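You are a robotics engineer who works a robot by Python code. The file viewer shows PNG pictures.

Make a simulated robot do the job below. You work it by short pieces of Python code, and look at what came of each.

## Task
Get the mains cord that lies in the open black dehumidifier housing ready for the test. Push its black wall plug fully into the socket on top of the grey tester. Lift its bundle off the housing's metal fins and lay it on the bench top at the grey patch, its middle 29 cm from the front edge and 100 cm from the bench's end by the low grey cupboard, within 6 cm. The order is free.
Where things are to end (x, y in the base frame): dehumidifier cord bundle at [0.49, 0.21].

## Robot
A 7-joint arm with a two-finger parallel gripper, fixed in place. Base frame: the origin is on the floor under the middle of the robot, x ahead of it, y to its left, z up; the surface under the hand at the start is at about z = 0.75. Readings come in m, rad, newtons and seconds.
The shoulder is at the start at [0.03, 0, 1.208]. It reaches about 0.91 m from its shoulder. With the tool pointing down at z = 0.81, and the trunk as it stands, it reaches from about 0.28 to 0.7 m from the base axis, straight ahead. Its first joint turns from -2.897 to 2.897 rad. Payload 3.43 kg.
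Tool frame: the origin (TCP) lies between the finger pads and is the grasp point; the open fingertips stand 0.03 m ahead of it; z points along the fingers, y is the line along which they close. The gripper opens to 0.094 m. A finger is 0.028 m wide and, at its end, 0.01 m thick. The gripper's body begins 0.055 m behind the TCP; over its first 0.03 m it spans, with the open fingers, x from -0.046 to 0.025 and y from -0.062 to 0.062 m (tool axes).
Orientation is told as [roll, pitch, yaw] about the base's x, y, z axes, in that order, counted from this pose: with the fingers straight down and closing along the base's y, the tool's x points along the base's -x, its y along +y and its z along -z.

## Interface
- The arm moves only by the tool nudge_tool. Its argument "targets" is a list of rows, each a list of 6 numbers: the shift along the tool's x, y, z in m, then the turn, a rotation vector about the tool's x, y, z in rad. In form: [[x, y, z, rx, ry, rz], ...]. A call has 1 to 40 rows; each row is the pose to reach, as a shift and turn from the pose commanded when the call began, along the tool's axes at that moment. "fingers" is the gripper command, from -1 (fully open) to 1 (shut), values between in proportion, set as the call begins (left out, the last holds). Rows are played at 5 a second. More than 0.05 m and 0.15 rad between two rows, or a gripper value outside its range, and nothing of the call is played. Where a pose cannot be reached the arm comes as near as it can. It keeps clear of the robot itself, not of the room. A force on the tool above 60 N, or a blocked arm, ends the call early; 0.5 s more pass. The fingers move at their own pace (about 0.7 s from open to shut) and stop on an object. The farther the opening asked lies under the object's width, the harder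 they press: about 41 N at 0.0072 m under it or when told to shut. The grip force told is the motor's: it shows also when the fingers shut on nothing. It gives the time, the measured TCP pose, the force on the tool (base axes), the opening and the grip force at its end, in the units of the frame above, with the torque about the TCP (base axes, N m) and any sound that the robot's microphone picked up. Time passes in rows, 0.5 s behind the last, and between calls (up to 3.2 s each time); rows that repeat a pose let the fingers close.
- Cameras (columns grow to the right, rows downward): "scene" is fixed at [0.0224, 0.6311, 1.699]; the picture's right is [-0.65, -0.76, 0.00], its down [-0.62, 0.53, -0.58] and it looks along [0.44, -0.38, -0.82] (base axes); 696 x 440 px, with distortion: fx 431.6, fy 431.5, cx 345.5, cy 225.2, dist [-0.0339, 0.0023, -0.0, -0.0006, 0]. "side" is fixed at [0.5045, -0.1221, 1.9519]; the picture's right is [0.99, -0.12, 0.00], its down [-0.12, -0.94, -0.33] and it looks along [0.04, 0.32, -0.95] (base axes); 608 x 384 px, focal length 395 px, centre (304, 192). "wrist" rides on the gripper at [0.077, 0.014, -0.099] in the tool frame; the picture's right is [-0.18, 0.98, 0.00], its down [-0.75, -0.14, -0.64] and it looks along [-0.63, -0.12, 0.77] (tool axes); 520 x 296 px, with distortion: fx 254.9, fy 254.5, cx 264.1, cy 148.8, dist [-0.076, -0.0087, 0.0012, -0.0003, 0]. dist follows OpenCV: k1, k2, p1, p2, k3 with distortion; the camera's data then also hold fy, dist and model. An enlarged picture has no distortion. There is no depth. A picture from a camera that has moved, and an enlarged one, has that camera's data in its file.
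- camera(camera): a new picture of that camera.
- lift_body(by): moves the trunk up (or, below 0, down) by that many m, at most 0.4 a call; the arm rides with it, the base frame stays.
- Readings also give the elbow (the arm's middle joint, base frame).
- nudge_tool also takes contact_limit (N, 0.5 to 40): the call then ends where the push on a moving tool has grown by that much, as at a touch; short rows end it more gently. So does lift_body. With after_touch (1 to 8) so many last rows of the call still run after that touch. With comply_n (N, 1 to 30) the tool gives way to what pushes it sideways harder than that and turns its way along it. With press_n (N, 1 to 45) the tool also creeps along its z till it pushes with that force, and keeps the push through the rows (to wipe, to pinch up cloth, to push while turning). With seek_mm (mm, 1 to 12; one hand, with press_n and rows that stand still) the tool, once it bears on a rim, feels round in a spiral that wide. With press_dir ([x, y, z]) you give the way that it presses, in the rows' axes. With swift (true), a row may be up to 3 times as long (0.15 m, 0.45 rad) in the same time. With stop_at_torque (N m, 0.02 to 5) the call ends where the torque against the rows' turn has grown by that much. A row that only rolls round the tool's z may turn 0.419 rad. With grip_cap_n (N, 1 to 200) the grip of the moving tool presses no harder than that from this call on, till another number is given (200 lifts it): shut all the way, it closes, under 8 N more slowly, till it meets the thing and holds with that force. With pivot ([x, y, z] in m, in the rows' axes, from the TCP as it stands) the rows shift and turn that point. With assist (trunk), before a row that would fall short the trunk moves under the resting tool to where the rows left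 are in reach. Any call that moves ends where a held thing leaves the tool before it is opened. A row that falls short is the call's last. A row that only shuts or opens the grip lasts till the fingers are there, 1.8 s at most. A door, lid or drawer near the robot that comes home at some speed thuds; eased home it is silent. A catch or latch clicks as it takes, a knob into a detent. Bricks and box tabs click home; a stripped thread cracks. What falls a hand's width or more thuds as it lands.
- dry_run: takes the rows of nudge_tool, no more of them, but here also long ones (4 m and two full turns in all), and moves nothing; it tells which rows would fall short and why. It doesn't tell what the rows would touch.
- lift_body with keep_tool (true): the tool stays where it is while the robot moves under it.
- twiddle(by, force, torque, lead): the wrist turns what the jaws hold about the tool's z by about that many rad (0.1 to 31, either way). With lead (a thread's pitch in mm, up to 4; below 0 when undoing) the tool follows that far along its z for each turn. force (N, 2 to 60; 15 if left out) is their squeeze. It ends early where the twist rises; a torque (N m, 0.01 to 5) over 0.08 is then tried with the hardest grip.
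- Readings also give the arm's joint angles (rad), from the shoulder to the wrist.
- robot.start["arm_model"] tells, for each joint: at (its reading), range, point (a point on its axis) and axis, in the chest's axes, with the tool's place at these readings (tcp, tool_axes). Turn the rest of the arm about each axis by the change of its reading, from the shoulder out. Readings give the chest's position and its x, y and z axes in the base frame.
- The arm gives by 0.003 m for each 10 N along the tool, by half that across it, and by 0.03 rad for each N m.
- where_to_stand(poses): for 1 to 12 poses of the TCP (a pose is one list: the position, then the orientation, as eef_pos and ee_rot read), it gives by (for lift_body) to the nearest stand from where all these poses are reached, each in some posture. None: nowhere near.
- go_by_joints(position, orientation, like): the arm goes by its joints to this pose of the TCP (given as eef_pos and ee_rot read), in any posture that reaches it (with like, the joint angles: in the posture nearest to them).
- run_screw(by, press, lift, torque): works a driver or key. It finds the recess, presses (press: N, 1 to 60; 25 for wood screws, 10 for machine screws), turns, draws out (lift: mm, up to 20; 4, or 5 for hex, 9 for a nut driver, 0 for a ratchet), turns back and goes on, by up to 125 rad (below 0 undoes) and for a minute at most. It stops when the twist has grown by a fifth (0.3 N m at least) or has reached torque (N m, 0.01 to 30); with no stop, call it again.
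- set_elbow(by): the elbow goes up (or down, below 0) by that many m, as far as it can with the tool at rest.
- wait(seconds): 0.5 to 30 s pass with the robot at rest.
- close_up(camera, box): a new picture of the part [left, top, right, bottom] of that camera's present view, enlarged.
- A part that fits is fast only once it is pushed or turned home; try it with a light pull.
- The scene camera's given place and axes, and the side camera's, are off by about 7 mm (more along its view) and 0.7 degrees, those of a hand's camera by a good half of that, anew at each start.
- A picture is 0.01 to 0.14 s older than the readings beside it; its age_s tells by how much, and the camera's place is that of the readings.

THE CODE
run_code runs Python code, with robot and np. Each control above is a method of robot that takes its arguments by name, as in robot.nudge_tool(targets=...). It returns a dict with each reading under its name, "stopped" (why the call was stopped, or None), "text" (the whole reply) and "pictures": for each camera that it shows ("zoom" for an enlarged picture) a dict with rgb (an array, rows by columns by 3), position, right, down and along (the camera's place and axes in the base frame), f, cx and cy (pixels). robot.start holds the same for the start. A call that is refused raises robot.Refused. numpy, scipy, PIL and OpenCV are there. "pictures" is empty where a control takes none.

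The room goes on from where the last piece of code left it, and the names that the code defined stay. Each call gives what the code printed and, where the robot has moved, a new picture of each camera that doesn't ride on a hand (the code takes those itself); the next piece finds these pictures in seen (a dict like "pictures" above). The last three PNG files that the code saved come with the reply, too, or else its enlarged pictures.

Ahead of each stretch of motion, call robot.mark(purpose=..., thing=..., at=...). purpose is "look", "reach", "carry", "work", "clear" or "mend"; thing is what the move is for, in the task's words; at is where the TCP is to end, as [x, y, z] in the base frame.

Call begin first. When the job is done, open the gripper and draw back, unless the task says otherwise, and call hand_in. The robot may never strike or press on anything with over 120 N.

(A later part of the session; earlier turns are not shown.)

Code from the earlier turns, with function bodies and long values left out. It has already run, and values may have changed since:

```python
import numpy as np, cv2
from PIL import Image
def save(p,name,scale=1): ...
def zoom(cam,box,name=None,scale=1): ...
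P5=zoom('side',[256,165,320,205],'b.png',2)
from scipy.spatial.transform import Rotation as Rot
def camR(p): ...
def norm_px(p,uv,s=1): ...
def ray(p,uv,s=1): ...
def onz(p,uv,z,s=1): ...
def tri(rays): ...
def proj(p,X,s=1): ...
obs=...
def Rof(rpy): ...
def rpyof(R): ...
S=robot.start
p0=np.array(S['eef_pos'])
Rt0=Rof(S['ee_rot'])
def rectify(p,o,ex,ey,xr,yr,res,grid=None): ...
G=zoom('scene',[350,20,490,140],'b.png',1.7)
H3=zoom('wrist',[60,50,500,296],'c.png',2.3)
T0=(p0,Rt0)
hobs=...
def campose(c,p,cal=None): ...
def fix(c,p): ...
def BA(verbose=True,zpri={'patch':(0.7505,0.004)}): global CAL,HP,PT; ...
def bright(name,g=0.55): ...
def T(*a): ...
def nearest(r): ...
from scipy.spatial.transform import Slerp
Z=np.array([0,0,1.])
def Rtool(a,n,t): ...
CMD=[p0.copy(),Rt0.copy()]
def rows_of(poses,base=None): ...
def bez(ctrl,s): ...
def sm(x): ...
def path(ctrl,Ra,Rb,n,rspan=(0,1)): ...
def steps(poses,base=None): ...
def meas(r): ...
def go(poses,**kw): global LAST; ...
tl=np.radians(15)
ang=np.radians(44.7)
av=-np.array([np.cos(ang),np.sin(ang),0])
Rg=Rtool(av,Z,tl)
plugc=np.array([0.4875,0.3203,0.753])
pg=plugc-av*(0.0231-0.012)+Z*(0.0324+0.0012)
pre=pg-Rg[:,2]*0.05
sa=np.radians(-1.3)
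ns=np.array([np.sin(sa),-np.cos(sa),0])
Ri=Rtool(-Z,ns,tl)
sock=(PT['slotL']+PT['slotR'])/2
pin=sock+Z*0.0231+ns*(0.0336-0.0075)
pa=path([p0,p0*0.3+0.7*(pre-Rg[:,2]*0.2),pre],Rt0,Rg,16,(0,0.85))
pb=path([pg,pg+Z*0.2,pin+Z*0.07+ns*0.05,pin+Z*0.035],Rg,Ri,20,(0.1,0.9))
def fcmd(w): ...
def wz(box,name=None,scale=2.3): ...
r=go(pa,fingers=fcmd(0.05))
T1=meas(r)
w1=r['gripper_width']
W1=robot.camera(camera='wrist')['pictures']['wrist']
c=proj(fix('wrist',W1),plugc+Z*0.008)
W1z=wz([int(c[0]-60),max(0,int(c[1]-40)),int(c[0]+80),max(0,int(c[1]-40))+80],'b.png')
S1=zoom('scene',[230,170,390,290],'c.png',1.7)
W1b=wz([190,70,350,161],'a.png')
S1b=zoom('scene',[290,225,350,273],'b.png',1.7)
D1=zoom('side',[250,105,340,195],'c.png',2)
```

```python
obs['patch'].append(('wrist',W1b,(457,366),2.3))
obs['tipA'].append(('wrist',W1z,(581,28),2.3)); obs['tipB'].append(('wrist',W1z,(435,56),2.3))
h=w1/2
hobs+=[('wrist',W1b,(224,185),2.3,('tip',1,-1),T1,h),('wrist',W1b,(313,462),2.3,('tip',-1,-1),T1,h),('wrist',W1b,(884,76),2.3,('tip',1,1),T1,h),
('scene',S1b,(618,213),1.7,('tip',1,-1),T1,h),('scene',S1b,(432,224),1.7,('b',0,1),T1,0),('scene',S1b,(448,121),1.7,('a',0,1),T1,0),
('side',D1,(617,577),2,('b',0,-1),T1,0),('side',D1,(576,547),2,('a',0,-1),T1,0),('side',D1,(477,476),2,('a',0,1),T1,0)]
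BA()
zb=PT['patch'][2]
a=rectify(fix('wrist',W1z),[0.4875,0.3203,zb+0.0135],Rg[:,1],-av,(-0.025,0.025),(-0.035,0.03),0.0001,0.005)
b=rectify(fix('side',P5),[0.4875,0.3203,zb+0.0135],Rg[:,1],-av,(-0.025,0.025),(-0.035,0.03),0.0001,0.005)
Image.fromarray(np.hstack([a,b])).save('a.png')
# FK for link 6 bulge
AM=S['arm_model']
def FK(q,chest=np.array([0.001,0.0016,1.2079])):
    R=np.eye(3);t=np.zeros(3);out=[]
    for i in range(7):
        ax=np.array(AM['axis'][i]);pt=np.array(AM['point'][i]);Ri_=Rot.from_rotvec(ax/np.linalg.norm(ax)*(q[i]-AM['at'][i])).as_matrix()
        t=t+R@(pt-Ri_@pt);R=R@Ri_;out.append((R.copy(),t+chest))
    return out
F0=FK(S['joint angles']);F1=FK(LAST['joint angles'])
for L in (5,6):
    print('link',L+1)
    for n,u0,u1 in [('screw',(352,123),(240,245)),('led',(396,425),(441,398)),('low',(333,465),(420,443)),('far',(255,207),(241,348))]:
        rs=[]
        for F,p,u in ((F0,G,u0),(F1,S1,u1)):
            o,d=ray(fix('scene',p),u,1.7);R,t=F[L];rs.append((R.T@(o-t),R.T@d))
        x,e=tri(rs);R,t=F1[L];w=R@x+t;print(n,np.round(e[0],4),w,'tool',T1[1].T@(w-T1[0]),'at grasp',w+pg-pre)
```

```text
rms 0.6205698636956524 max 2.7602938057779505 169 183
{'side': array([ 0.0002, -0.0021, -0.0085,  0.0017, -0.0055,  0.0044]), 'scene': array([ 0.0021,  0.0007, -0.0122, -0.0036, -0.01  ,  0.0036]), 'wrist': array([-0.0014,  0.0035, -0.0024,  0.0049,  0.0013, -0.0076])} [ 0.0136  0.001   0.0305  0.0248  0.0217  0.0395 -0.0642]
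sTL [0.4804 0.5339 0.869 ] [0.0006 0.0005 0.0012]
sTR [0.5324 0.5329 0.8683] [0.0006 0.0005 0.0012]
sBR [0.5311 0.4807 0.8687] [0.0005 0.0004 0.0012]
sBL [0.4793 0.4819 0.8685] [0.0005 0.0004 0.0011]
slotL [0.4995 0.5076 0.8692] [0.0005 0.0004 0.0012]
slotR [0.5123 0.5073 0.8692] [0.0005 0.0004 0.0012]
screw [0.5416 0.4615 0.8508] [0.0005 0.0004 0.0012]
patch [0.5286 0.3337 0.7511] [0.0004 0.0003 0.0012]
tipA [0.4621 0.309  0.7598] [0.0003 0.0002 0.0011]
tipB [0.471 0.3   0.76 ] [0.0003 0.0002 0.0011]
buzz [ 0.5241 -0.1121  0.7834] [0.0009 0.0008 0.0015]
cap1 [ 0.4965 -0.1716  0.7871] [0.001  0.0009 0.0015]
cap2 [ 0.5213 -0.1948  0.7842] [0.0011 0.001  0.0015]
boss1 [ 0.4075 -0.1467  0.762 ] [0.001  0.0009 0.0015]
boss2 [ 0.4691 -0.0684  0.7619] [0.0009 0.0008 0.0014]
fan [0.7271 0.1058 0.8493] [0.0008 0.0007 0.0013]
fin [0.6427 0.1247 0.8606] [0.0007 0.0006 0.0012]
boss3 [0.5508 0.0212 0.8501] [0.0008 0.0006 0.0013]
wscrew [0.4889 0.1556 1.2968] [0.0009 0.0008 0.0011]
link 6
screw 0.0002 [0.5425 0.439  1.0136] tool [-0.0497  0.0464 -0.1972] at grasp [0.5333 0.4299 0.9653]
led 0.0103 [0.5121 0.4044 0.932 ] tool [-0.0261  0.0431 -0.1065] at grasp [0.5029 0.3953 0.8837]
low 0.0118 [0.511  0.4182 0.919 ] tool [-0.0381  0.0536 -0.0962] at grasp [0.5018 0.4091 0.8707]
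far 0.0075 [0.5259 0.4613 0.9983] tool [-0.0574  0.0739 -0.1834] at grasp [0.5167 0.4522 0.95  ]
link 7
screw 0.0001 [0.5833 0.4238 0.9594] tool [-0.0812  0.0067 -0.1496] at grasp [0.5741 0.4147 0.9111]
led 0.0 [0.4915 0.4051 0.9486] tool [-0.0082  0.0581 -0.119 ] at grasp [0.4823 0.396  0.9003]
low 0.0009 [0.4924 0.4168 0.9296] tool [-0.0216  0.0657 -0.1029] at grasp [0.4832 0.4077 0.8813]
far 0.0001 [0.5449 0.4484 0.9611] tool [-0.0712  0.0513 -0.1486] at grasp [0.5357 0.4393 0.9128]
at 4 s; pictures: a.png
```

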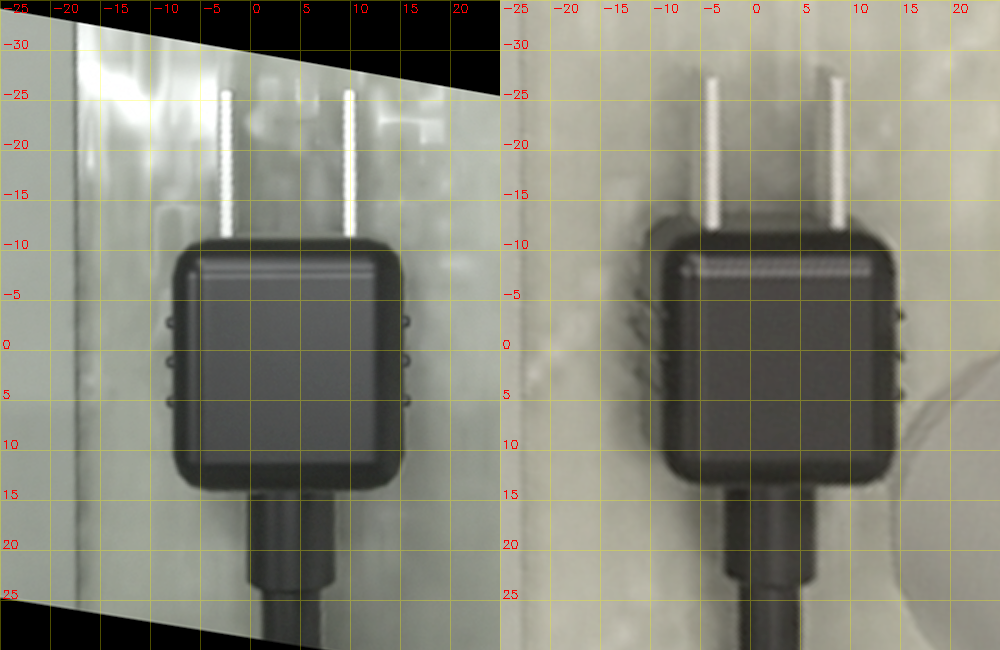

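```python
zb=0.751
front=np.array([0.4875,0.3203,zb])+Rg[:,1]*0.0036+av*0.0113
pg=front-av*0.0234+Z*(0.0328+0.0012)
robot.mark(purpose='reach',thing='black wall plug',at=[float(v) for v in pg])
r=go(path([CMD[0],pg-Rg[:,2]*0.025,pg],Rg,Rg,6))
if np.linalg.norm(r['ft_force'])<4:
    r=go([(pg,Rg)],fingers=1.0)
T2=meas(r)
W2=wz([195,70,355,161],'a.png')
S2=zoom('scene',[290,235,350,283],'b.png',1.7)
```

```text
clock: 5.5
eef_pos: [0.4931, 0.331, 0.785]
ee_rot: [0.002, 0.259, 0.781]
ft_force: [0.3, 0.6, 0.3]
wrist_torque: [-0.03, -0.01, 0.01]
gripper_width: 0.0496
gripper_force: 0.1
joint angles: [-0.562, 1.475, 0.157, 0.934, -0.239, 1.005, -0.026]
elbow: [0.3361, 0.2021, 1.2069]
joints allow a turn about the tool's z of: [3.491, -3.316]
trunk travel left (down, up): [-0.217, 0.373]
chest position: [0.0012, 0.0017, 1.2079]
chest axes: [[1.0, 0.0, -0.0003], [0.0, 1.0, -0.0002], [0.0003, 0.0002, 1.0]]
cmd [0.4936 0.3314 0.785 ] err [-0.0005 -0.0004  0.    ] [ 0.0033 -0.0006  0.0003]
clock: 6.7
eef_pos: [0.4936, 0.3314, 0.7852]
ee_rot: [0.002, 0.259, 0.781]
ft_force: [-1.2, -0.1, 1.1]
mean force: [-0.01, -0.14, 0.12]
wrist_torque: [-0.05, -0.01, 0.02]
gripper_width: 0.0226
gripper_force: 41.3
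joint angles: [-0.562, 1.478, 0.159, 0.927, -0.239, 1.011, -0.028]
elbow: [0.3361, 0.2021, 1.2069]
joints allow a turn about the tool's z of: [3.491, -3.316]
trunk travel left (down, up): [-0.217, 0.373]
chest position: [0.0012, 0.0017, 1.2079]
chest axes: [[1.0, 0.0, -0.0003], [0.0, 1.0, -0.0002], [0.0003, 0.0002, 1.0]]
cmd [0.4936 0.3314 0.785 ] err [0.     0.     0.0002] [ 0.0033 -0.0006  0.0003]
at 7 s; pictures: scene, side, a.png, b.png
```

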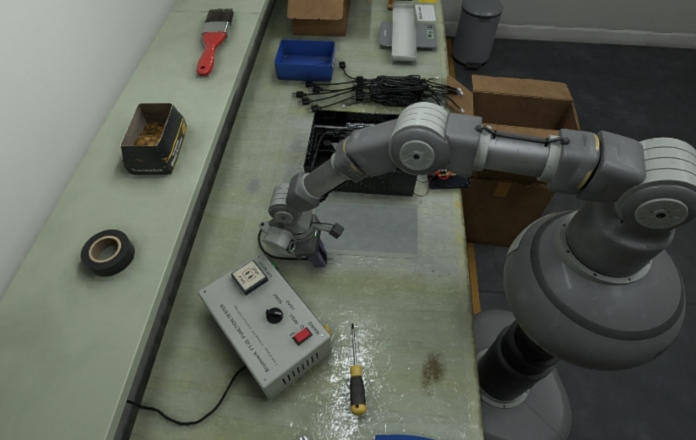

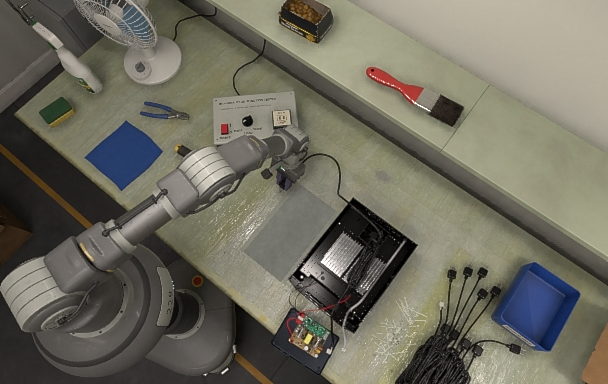

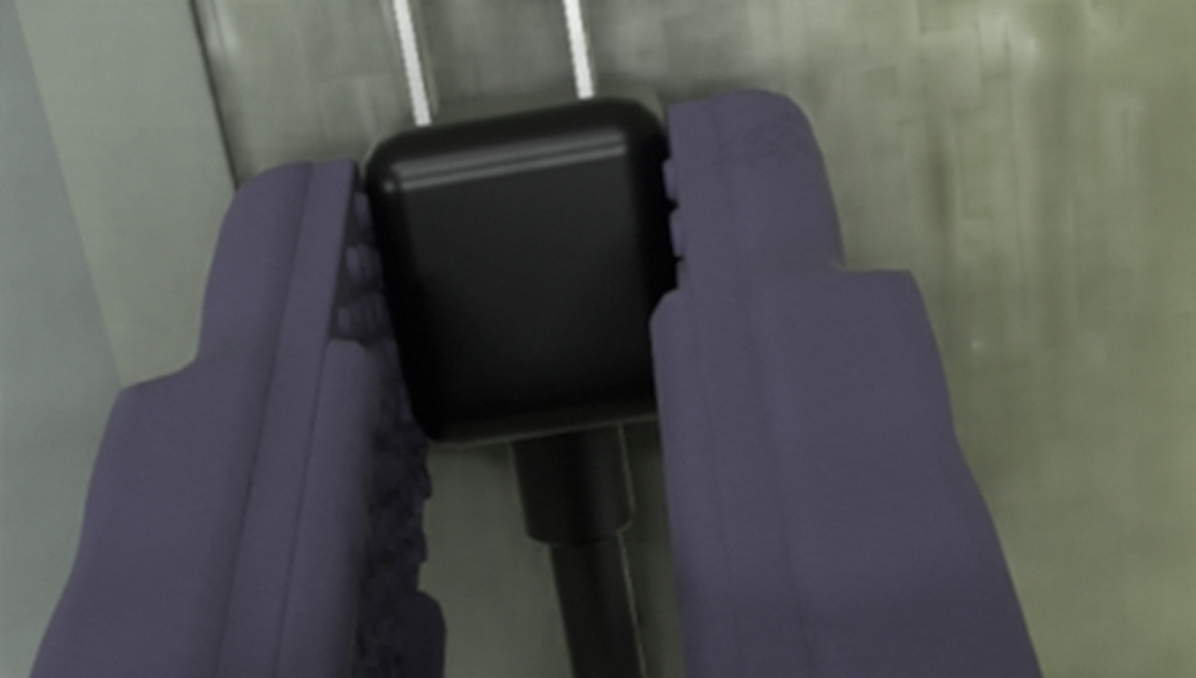

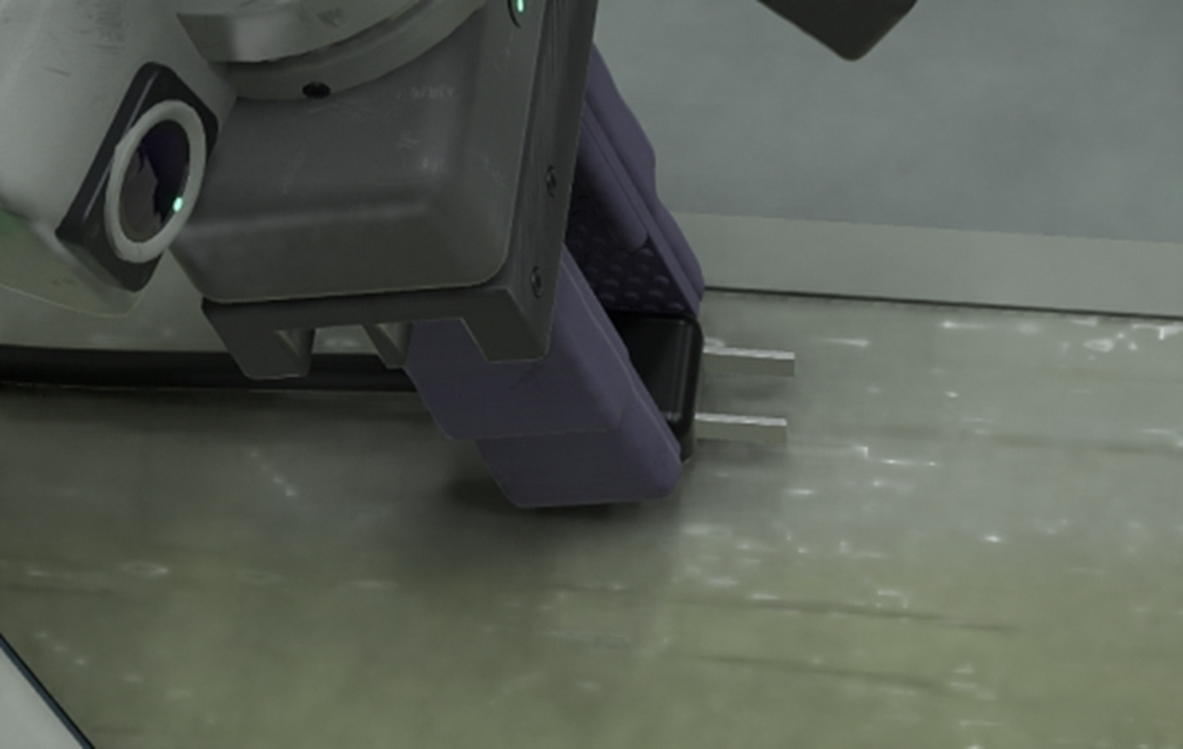

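```python
WBOX=[180,30,350,140]
W2r=wz(WBOX,'a.png')
fc=np.array([front[0],front[1],0.7572])
f_t=T2[1].T@(fc-T2[0]); a_t=T2[1].T@av; n_t=T2[1].T@Z
print(f_t,a_t,n_t)
f_t[1]=0
sock=(PT['slotL']+PT['slotR']+PT['sTL']+PT['sTR']+PT['sBL']+PT['sBR'])/6
e1=PT['sTR']-PT['sTL']+PT['sBR']-PT['sBL']; e2=PT['sTR']-PT['sBR']+PT['sTL']-PT['sBL']
print(sock,np.degrees(np.arctan2(e1[1],e1[0])),np.degrees(np.arctan2(e2[1],e2[0]))-90)
pin=sock-Ri@f_t; hov=pin+Z*(0.016+0.008)
pb=path([pg,pg+Z*0.13+av*0.01,hov+Z*0.07+ns*0.07,hov+Z*0.04,hov],Rg,Ri,24,(0.1,0.92)); print(steps(pb),pin)
for q,Q in pb: print(q,'tip',q+Q@(f_t+a_t*0.016),'cam',q+Q@[0.085,0.014,-0.099],'white',q+Q@[-0.071,0.051,-0.105])
print(robot.dry_run(targets=rows_of(pb+[(pin,Ri)]))['text'])
```

```text
[ 0.0155 -0.      0.0331] [0.9666 0.0003 0.2561] [ 0.2561  0.0019 -0.9666]
[0.5058 0.5074 0.8688] -1.1894062938428964 -1.2792296541134505
(np.float64(0.017451136084828407), 0.13025328324640126) [0.5052 0.4795 0.8923]
[0.4935 0.3313 0.7864] tip [0.4654 0.3035 0.7585] cam [0.4435 0.3015 0.904 ] white [0.5257 0.4349 0.8695]
[0.4933 0.3311 0.7905] tip [0.4652 0.3033 0.7626] cam [0.4433 0.3014 0.9081] white [0.5255 0.4347 0.8735]
[0.493 0.331 0.797] tip [0.465  0.3033 0.769 ] cam [0.4428 0.3007 0.9144] white [0.5249 0.4343 0.8805]
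[0.4926 0.3311 0.8057] tip [0.4652 0.3038 0.7767] cam [0.4416 0.2975 0.9219] white [0.5227 0.4327 0.892 ]
[0.4923 0.3317 0.8164] tip [0.4659 0.3052 0.7857] cam [0.4398 0.2923 0.93  ] white [0.519  0.43   0.9074]
[0.4921 0.333  0.8286] tip [0.4671 0.3077 0.7958] cam [0.4378 0.2857 0.9383] white [0.514  0.4263 0.926 ]
[0.492  0.3353 0.8423] tip [0.4688 0.3118 0.8069] cam [0.4358 0.2784 0.9463] white [0.508  0.4217 0.9469]
[0.4921 0.3388 0.8569] tip [0.4711 0.3177 0.8187] cam [0.4344 0.2713 0.9535] white [0.5012 0.4163 0.969 ]
[0.4925 0.3438 0.872 ] tip [0.4738 0.3258 0.8312] cam [0.4338 0.2652 0.9592] white [0.4939 0.4105 0.9913]
[0.4931 0.3506 0.8873] tip [0.477  0.3361 0.8441] cam [0.4344 0.261  0.9632] white [0.4866 0.4044 1.0127]
[0.494  0.3591 0.9022] tip [0.4806 0.3489 0.8569] cam [0.4363 0.2595 0.9651] white [0.4794 0.3986 1.0322]
[0.4952 0.3696 0.9162] tip [0.4843 0.3639 0.8694] cam [0.4395 0.2611 0.9647] white [0.4729 0.3936 1.0488]
[0.4966 0.3818 0.9286] tip [0.4882 0.3809 0.881 ] cam [0.444  0.2662 0.9619] white [0.4671 0.3897 1.0618]
[0.4981 0.3955 0.9388] tip [0.4919 0.3996 0.891 ] cam [0.4497 0.2749 0.9567] white [0.4624 0.3873 1.0704]
[0.4998 0.4104 0.9463] tip [0.4954 0.4193 0.8989] cam [0.4561 0.2866 0.9491] white [0.4587 0.3867 1.0744]
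[0.5013 0.4257 0.9505] tip [0.4985 0.4392 0.9041] cam [0.4629 0.3007 0.9391] white [0.4561 0.3877 1.0737]
[0.5027 0.4406 0.9512] tip [0.5011 0.4582 0.9062] cam [0.4696 0.3159 0.927 ] white [0.4544 0.39   1.0686]
[0.5037 0.4541 0.9485] tip [0.5031 0.4752 0.9049] cam [0.4758 0.3308 0.9133] white [0.4534 0.3927 1.0596]
[0.5045 0.465  0.9429] tip [0.5044 0.4889 0.9008] cam [0.481  0.3437 0.8988] white [0.4528 0.395  1.0482]
[0.5049 0.4727 0.9355] tip [0.5053 0.4988 0.8948] cam [0.485  0.3533 0.8849] white [0.4525 0.3963 1.036 ]
[0.5051 0.4771 0.9281] tip [0.5057 0.5045 0.8882] cam [0.4875 0.3592 0.8732] white [0.4524 0.3968 1.0251]
[0.5052 0.479  0.9218] tip [0.5058 0.5068 0.8823] cam [0.4885 0.3617 0.8653] white [0.4523 0.3971 1.0176]
[0.5052 0.4794 0.9178] tip [0.5058 0.5073 0.8782] cam [0.4885 0.3622 0.8613] white [0.4523 0.3976 1.0135]
[0.5052 0.4795 0.9163] tip [0.5058 0.5073 0.8768] cam [0.4885 0.3622 0.8599] white [0.4523 0.3976 1.0121]
every row is in reach
at 7 s; pictures: scene, side, a.png
```

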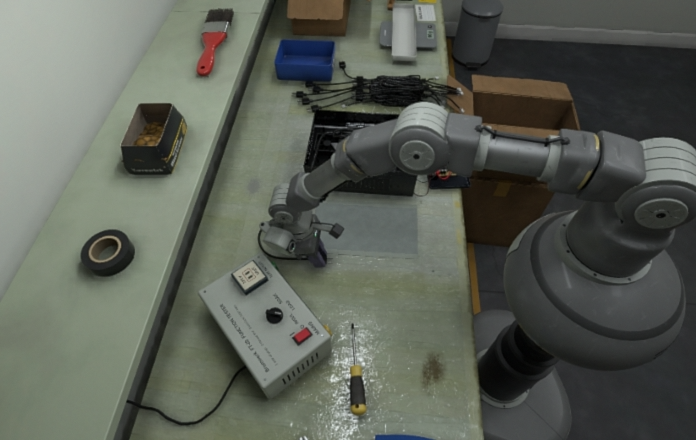

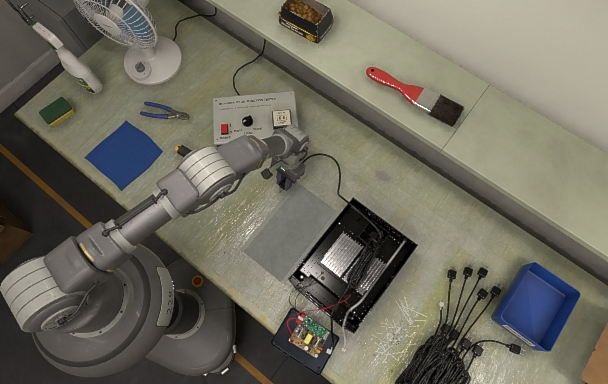

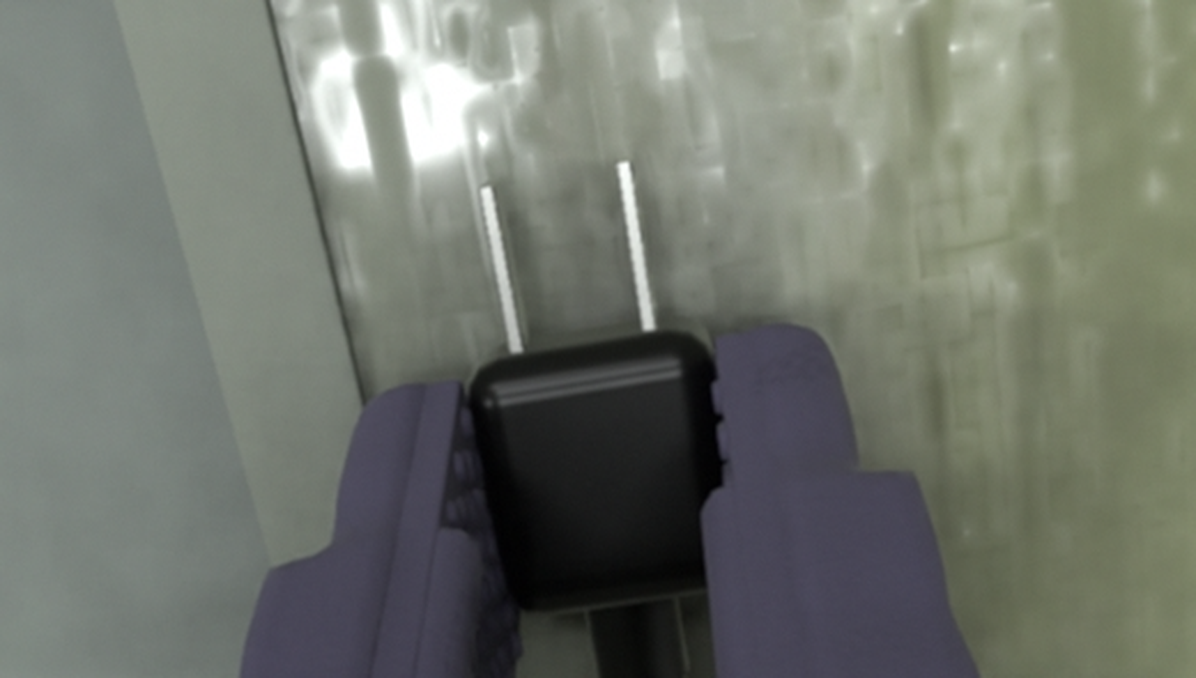

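```python
pb=path([pg,pg+Z*0.13+av*0.01,hov+Z*0.07+ns*0.07,hov+Z*0.04,hov],Rg,Ri,28,(0.1,0.92))
robot.mark(purpose='carry',thing='black wall plug',at=[float(v) for v in hov])
r=go(pb); T3=meas(r)
W3=wz(WBOX,'a.png')
S3=zoom('scene',[215,250,291,298],'b.png',1.7)
D3=zoom('side',[235,80,395,260],'c.png',2)
```

```text
clock: 12.7
eef_pos: [0.5044, 0.4801, 0.919]
ee_rot: [0.017, -1.308, 1.53]
ft_force: [-0.6, 0.5, -0.5]
wrist_torque: [0.0, 0.04, -0.03]
gripper_width: 0.0226
gripper_force: 41.4
joint angles: [0.161, 2.012, 1.47, 1.332, -0.675, 0.312, -1.375]
elbow: [0.3588, -0.0159, 1.0505]
joints allow a turn about the tool's z of: [5.76, -1.745]
trunk travel left (down, up): [-0.217, 0.373]
chest position: [-0.0008, 0.0004, 1.2083]
chest axes: [[1.0, 0.0, -0.0003], [0.0, 1.0, -0.0001], [0.0003, 0.0001, 1.0]]
cmd [0.5052 0.4795 0.9163] err [-0.0008  0.0006  0.0027] [-0.0009  0.0044 -0.0017]
at 13 s; pictures: scene, side, a.png, b.png, c.png
```

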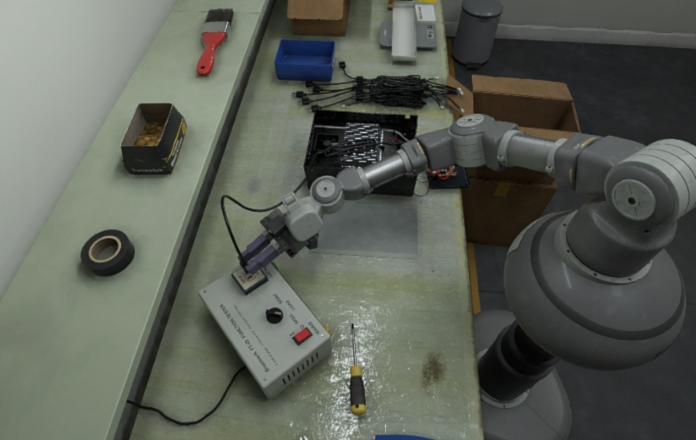

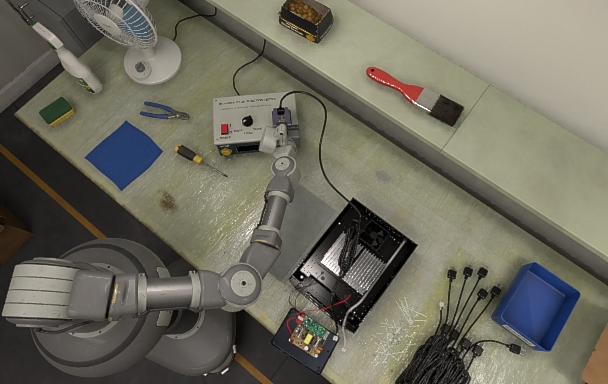

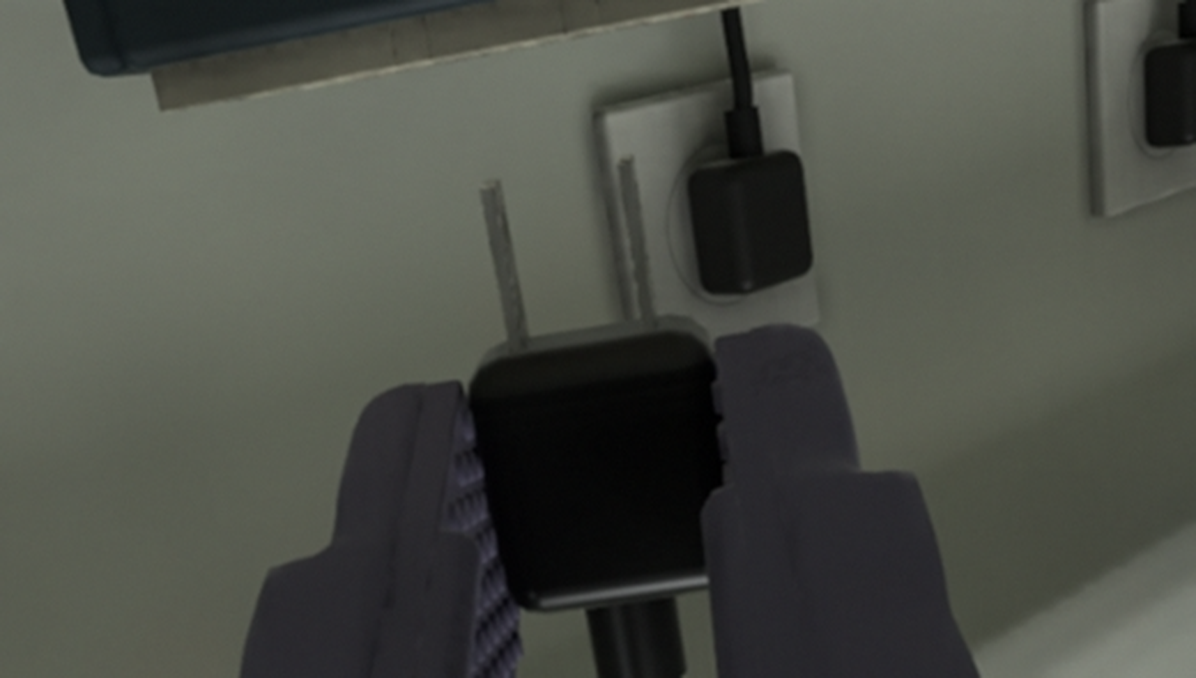

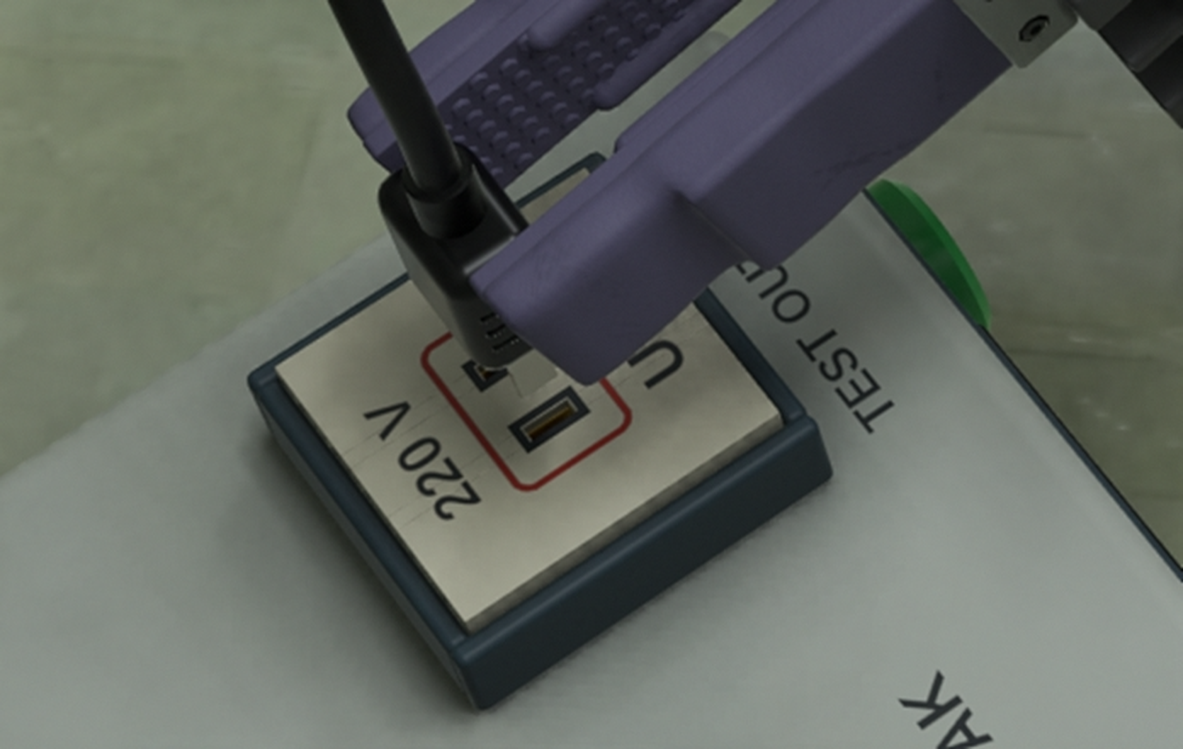

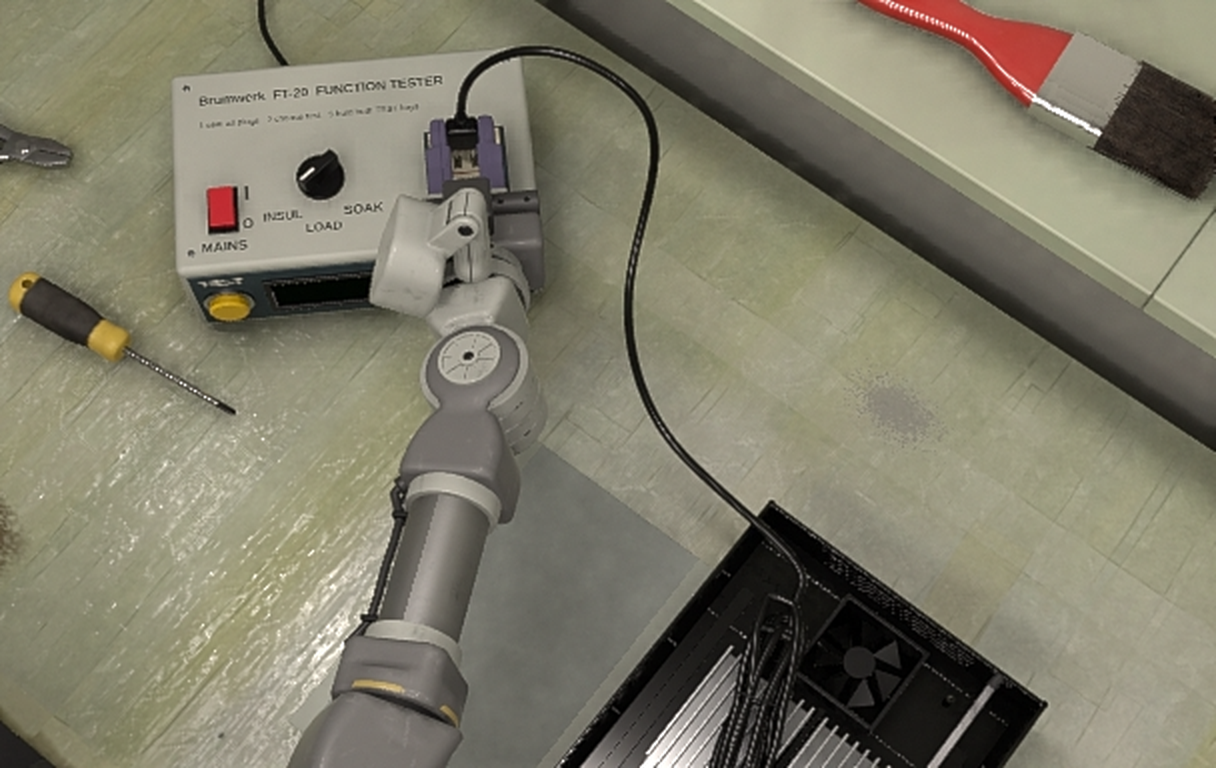

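```python
W3b=wz([170,0,350,102],'a.png')
S3b=zoom('scene',[236,264,262,282],'b.png',1.7)
D3b=zoom('side',[266,102,298,126],'c.png',2)
Rc_t=T3[1].T@camR(W3); 
print(W3['position'],W3b['position'],T3[0]+T3[1]@[0.077,0.014,-0.099], T2[1].T@(W2r['position']-T2[0]),T1[1].T@(W1b['position']-T1[0]),T1[1].T@(W1z['position']-T1[0]),T0[1].T@(H3['position']-T0[0]),T3[1].T@(W3['position']-T3[0]))
print(robot.camera(camera='wrist')['text'])
```

```text
[0.4862 0.3635 0.8683] [0.4862 0.3635 0.8683] [0.4874 0.3649 0.8704] [ 0.0779  0.0157 -0.0979] [ 0.0782  0.0144 -0.099 ] [ 0.0782  0.0144 -0.099 ] [ 0.0782  0.0136 -0.099 ] [ 0.0794  0.0151 -0.0998]
taken
at 13 s; pictures: a.png, b.png, c.png
```

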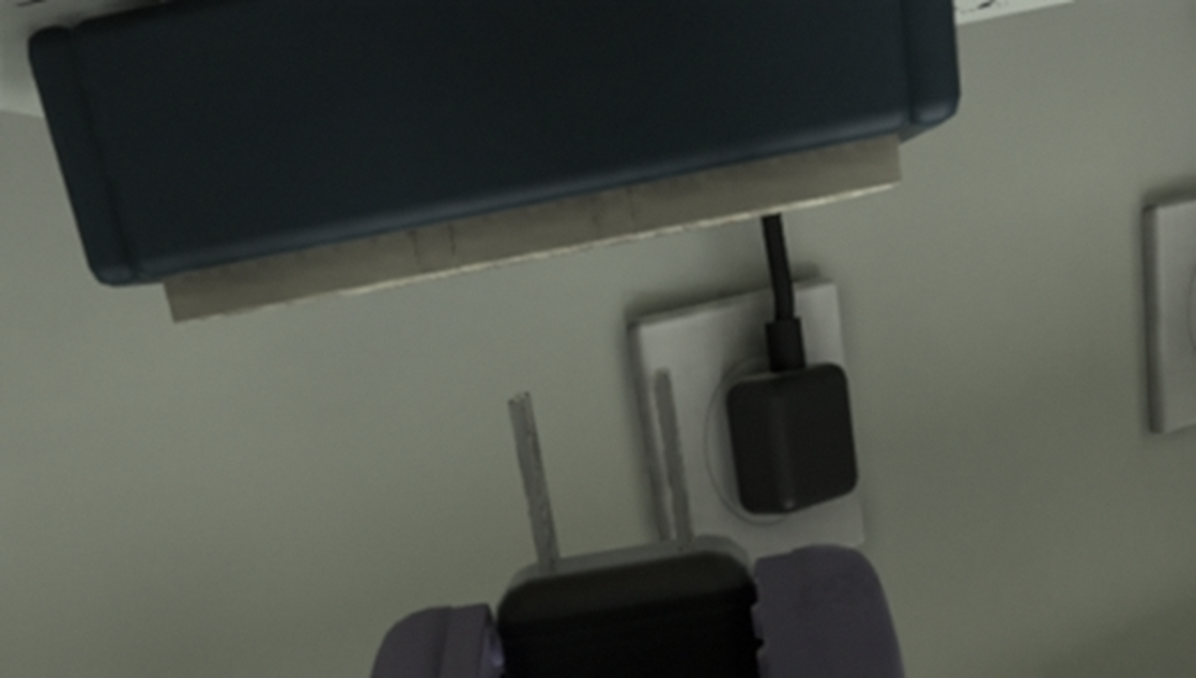

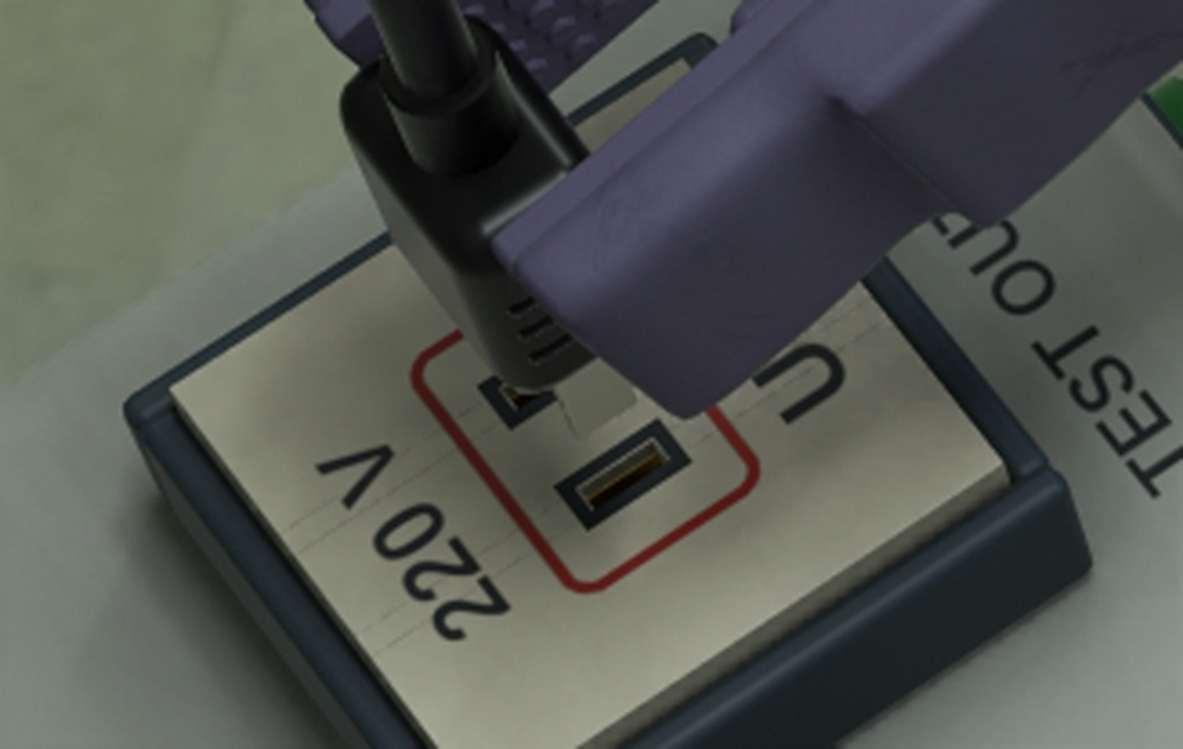

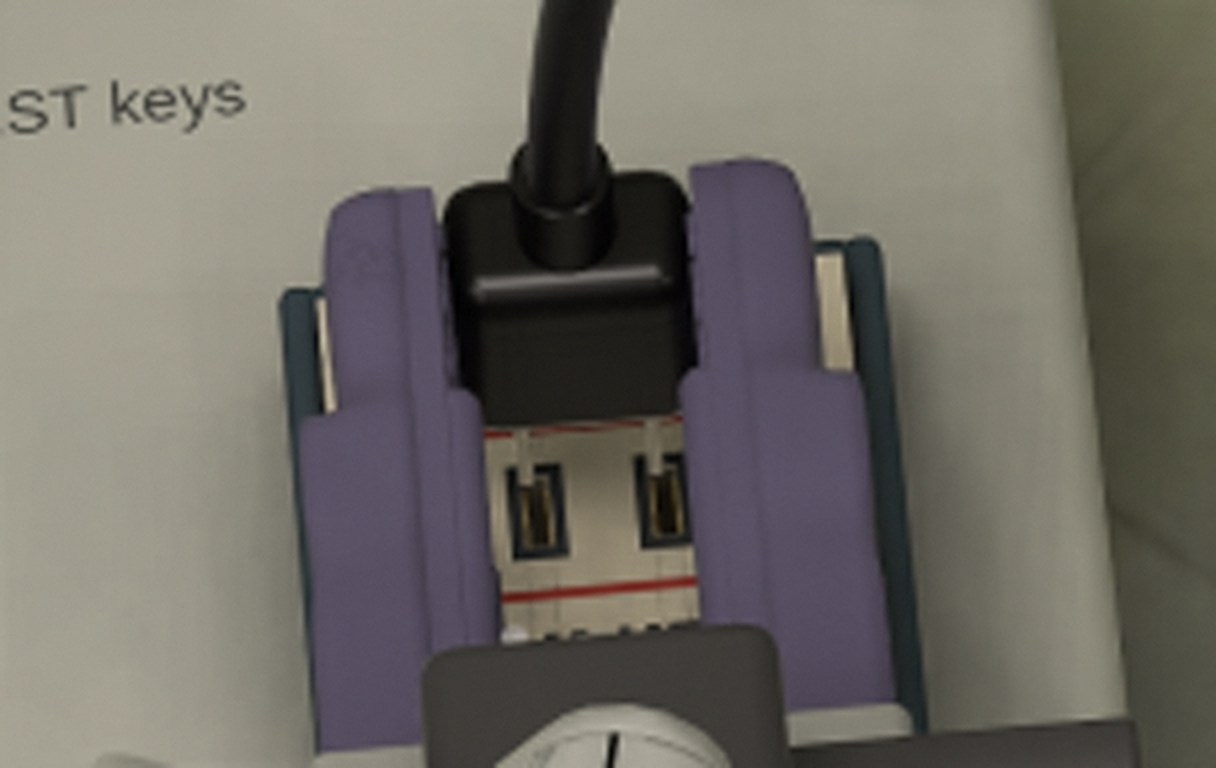

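```python
zs=sock[2]
print('side slots',onz(fix('side',D3b),(538,511),zs,2),onz(fix('side',D3b),(666,500),zs,2))
print('scene slot',onz(fix('scene',S3b),(623,475),zs,1.7),PT['slotL'],PT['slotR'])
print('tip -y corner',T(('side',D3b,(527,484),2),('scene',S3b,(633,395),1.7)))
w=fix('wrist',W3b)
def ony(p,uv,y,s):
    o,d=ray(p,uv,s); return o+d*(y-o[1])/d[1]
print('wrist BL',ony(w,(901,182),PT['sBL'][1],2.3),PT['sBL'],'BR',ony(w,(174,322),PT['sBR'][1],2.3),PT['sBR'])
print('wrist tips',ony(w,(662,370),0.5075,2.3),ony(w,(520,394),0.5072,2.3),'roots',ony(w,(684,545),0.5075,2.3),ony(w,(550,570),0.5072,2.3))
for dz in (0.007,0.008,0.009):
    print(dz,[onz(fix('scene',S3b),uv,zs+dz,1.7) for uv in [(578,437),(637,400)]],[onz(fix('side',D3b),uv,zs+dz,2) for uv in [(527,484),(657,472)]])
print(robot.dry_run(targets=rows_of([(pin+Z*0.01,Ri),(pin,Ri),(pin-Z*0.006,Ri)]))['text'])
```

```text
side slots [0.4997 0.5076 0.8688] [0.5122 0.5072 0.8688]
scene slot [0.4998 0.5076 0.8688] [0.4995 0.5076 0.8692] [0.5123 0.5073 0.8692]
tip -y corner (array([0.4991, 0.5043, 0.88  ]), np.float64(0.0002))
wrist BL [0.4774 0.4819 0.8694] [0.4793 0.4819 0.8685] BR [0.5296 0.4807 0.8692] [0.5311 0.4807 0.8687]
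wrist tips [0.4971 0.5075 0.8802] [0.5098 0.5072 0.88  ] roots [0.4976 0.5075 0.8953] [0.5102 0.5072 0.8954]
0.007 [array([0.5014, 0.5096, 0.8758]), array([0.5011, 0.5038, 0.8758])] [array([0.499 , 0.5067, 0.8758]), array([0.5117, 0.5063, 0.8758])]
0.008 [array([0.5008, 0.5097, 0.8768]), array([0.5005, 0.5039, 0.8768])] [array([0.499 , 0.5061, 0.8768]), array([0.5116, 0.5058, 0.8768])]
0.009 [array([0.5002, 0.5099, 0.8778]), array([0.4999, 0.5041, 0.8778])] [array([0.499 , 0.5055, 0.8778]), array([0.5116, 0.5052, 0.8778])]
every row is in reach
at 13 s; pictures: scene, side
```

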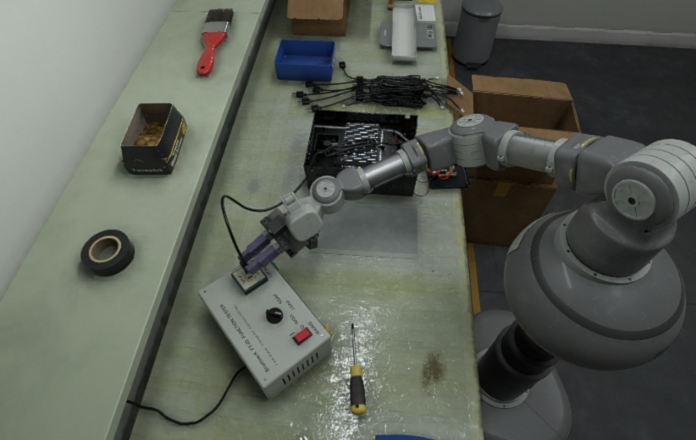

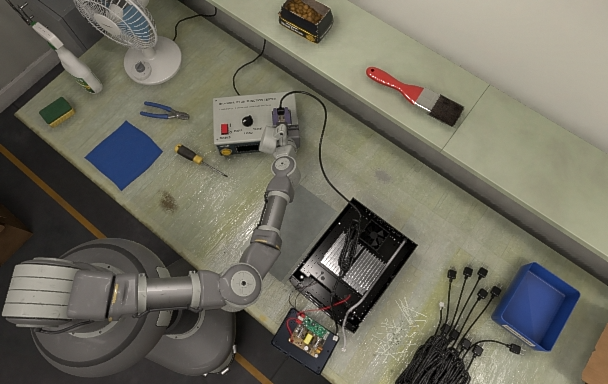

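```python
c0=CMD[0].copy(); off=np.array([0.0004,0.0003,0])
robot.mark(purpose='work',thing='black wall plug into the tester socket',at=[float(v) for v in pin])
ds=[0.002,0.005,0.008,0.010,0.012,0.014,0.016,0.018,0.020,0.022,0.024,0.026]
r=go([(c0+off-Z*d,Ri) for d in ds],contact_limit=12); T4=meas(r)
W4=wz([170,30,350,132],'a.png')
S4=zoom('scene',[236,264,262,282],'b.png',1.7)
```

```text
clock: 15.8
eef_pos: [0.5049, 0.4802, 0.8974]
ee_rot: [0.012, -1.313, 1.534]
ft_force: [0.0, 0.6, 1.5]
wrist_torque: [0.05, 0.06, 0.02]
gripper_width: 0.0226
gripper_force: 41.2
joint angles: [0.143, 2.026, 1.442, 1.283, -0.513, 0.318, -1.546]
elbow: [0.3584, -0.0093, 1.0441]
joints allow a turn about the tool's z of: [5.76, -1.571]
trunk travel left (down, up): [-0.217, 0.373]
chest position: [0.0004, 0.0003, 1.2087]
chest axes: [[1.0, 0.0001, -0.0002], [-0.0001, 1.0, -0.0001], [0.0002, 0.0001, 1.0]]
stopped in row 12: the force on the tool changed by as much as was asked; the commanded pose now lies on the row's line, as far along as the tool got
cmd [0.5049 0.4802 0.8974] err [0. 0. 0.] [0. 0. 0.]
at 16 s; pictures: scene, side, a.png, b.png
```

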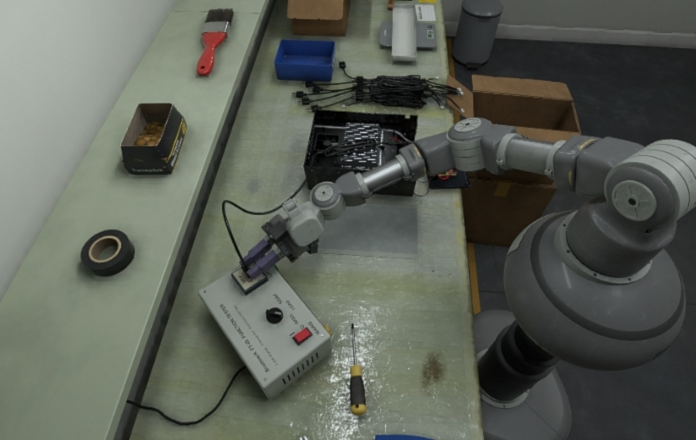

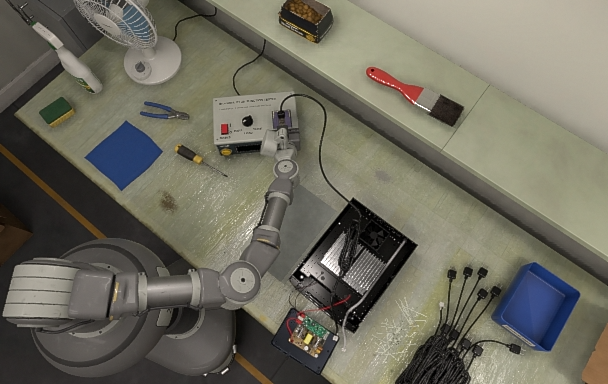

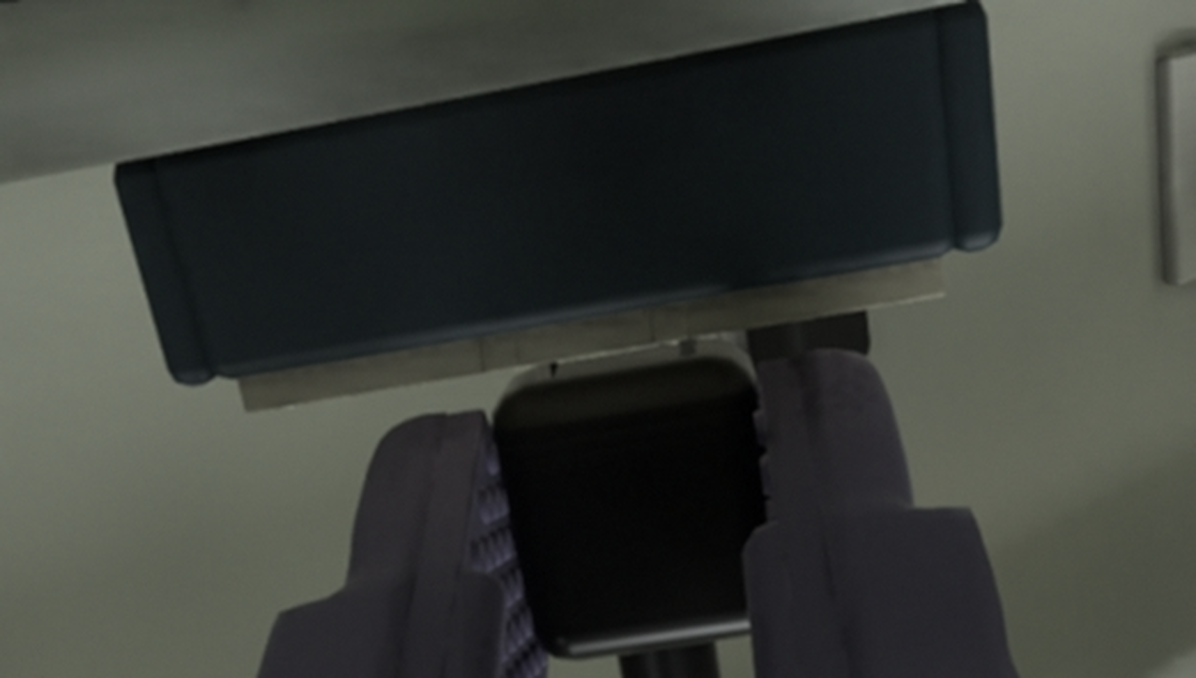

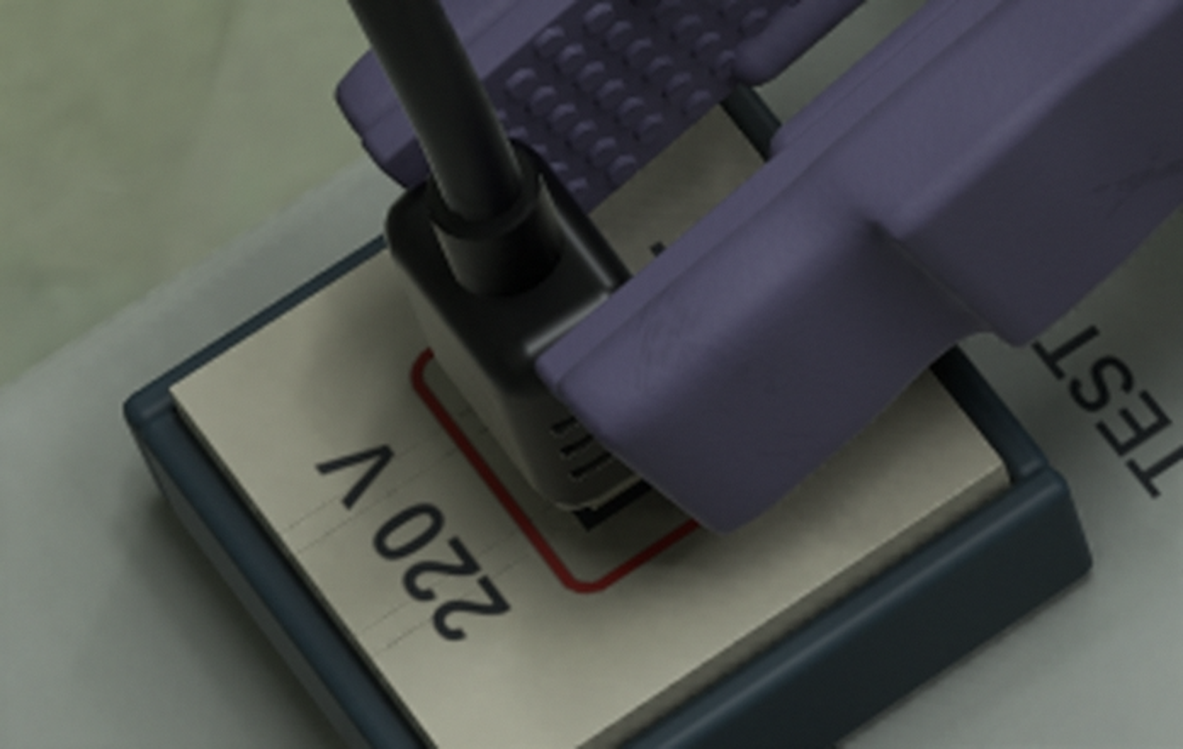

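```python
CMD[1]=Ri; c0=CMD[0].copy()
ds=np.arange(1,13)*0.001
r=go([(c0-Z*d,Ri) for d in ds],contact_limit=32); T5=meas(r)
W5=wz([170,30,350,132],'a.png')
S5=zoom('scene',[236,264,262,282],'b.png',1.7)
D5=zoom('side',[266,102,298,126],'c.png',2)
```

```text
clock: 18.5
eef_pos: [0.5051, 0.4781, 0.8906]
ee_rot: [0.003, -1.333, 1.539]
ft_force: [1.3, 0.9, 16.8]
wrist_torque: [0.56, -0.05, 0.02]
gripper_width: 0.0226
gripper_force: 40.5
joint angles: [0.138, 2.047, 1.447, 1.26, -0.447, 0.328, -1.634]
elbow: [0.3526, -0.0062, 1.0366]
joints allow a turn about the tool's z of: [5.76, -1.396]
trunk travel left (down, up): [-0.217, 0.373]
chest position: [-0.0004, -0.0003, 1.2086]
chest axes: [[1.0, 0.0, 0.0005], [0.0, 1.0, 0.0008], [-0.0005, -0.0008, 1.0]]
heard: snap
cmd [0.5049 0.4802 0.8854] err [ 0.0002 -0.0021  0.0052] [ 0.024   0.0001 -0.0062]
at 19 s; pictures: scene, side, a.png, b.png, c.png
```

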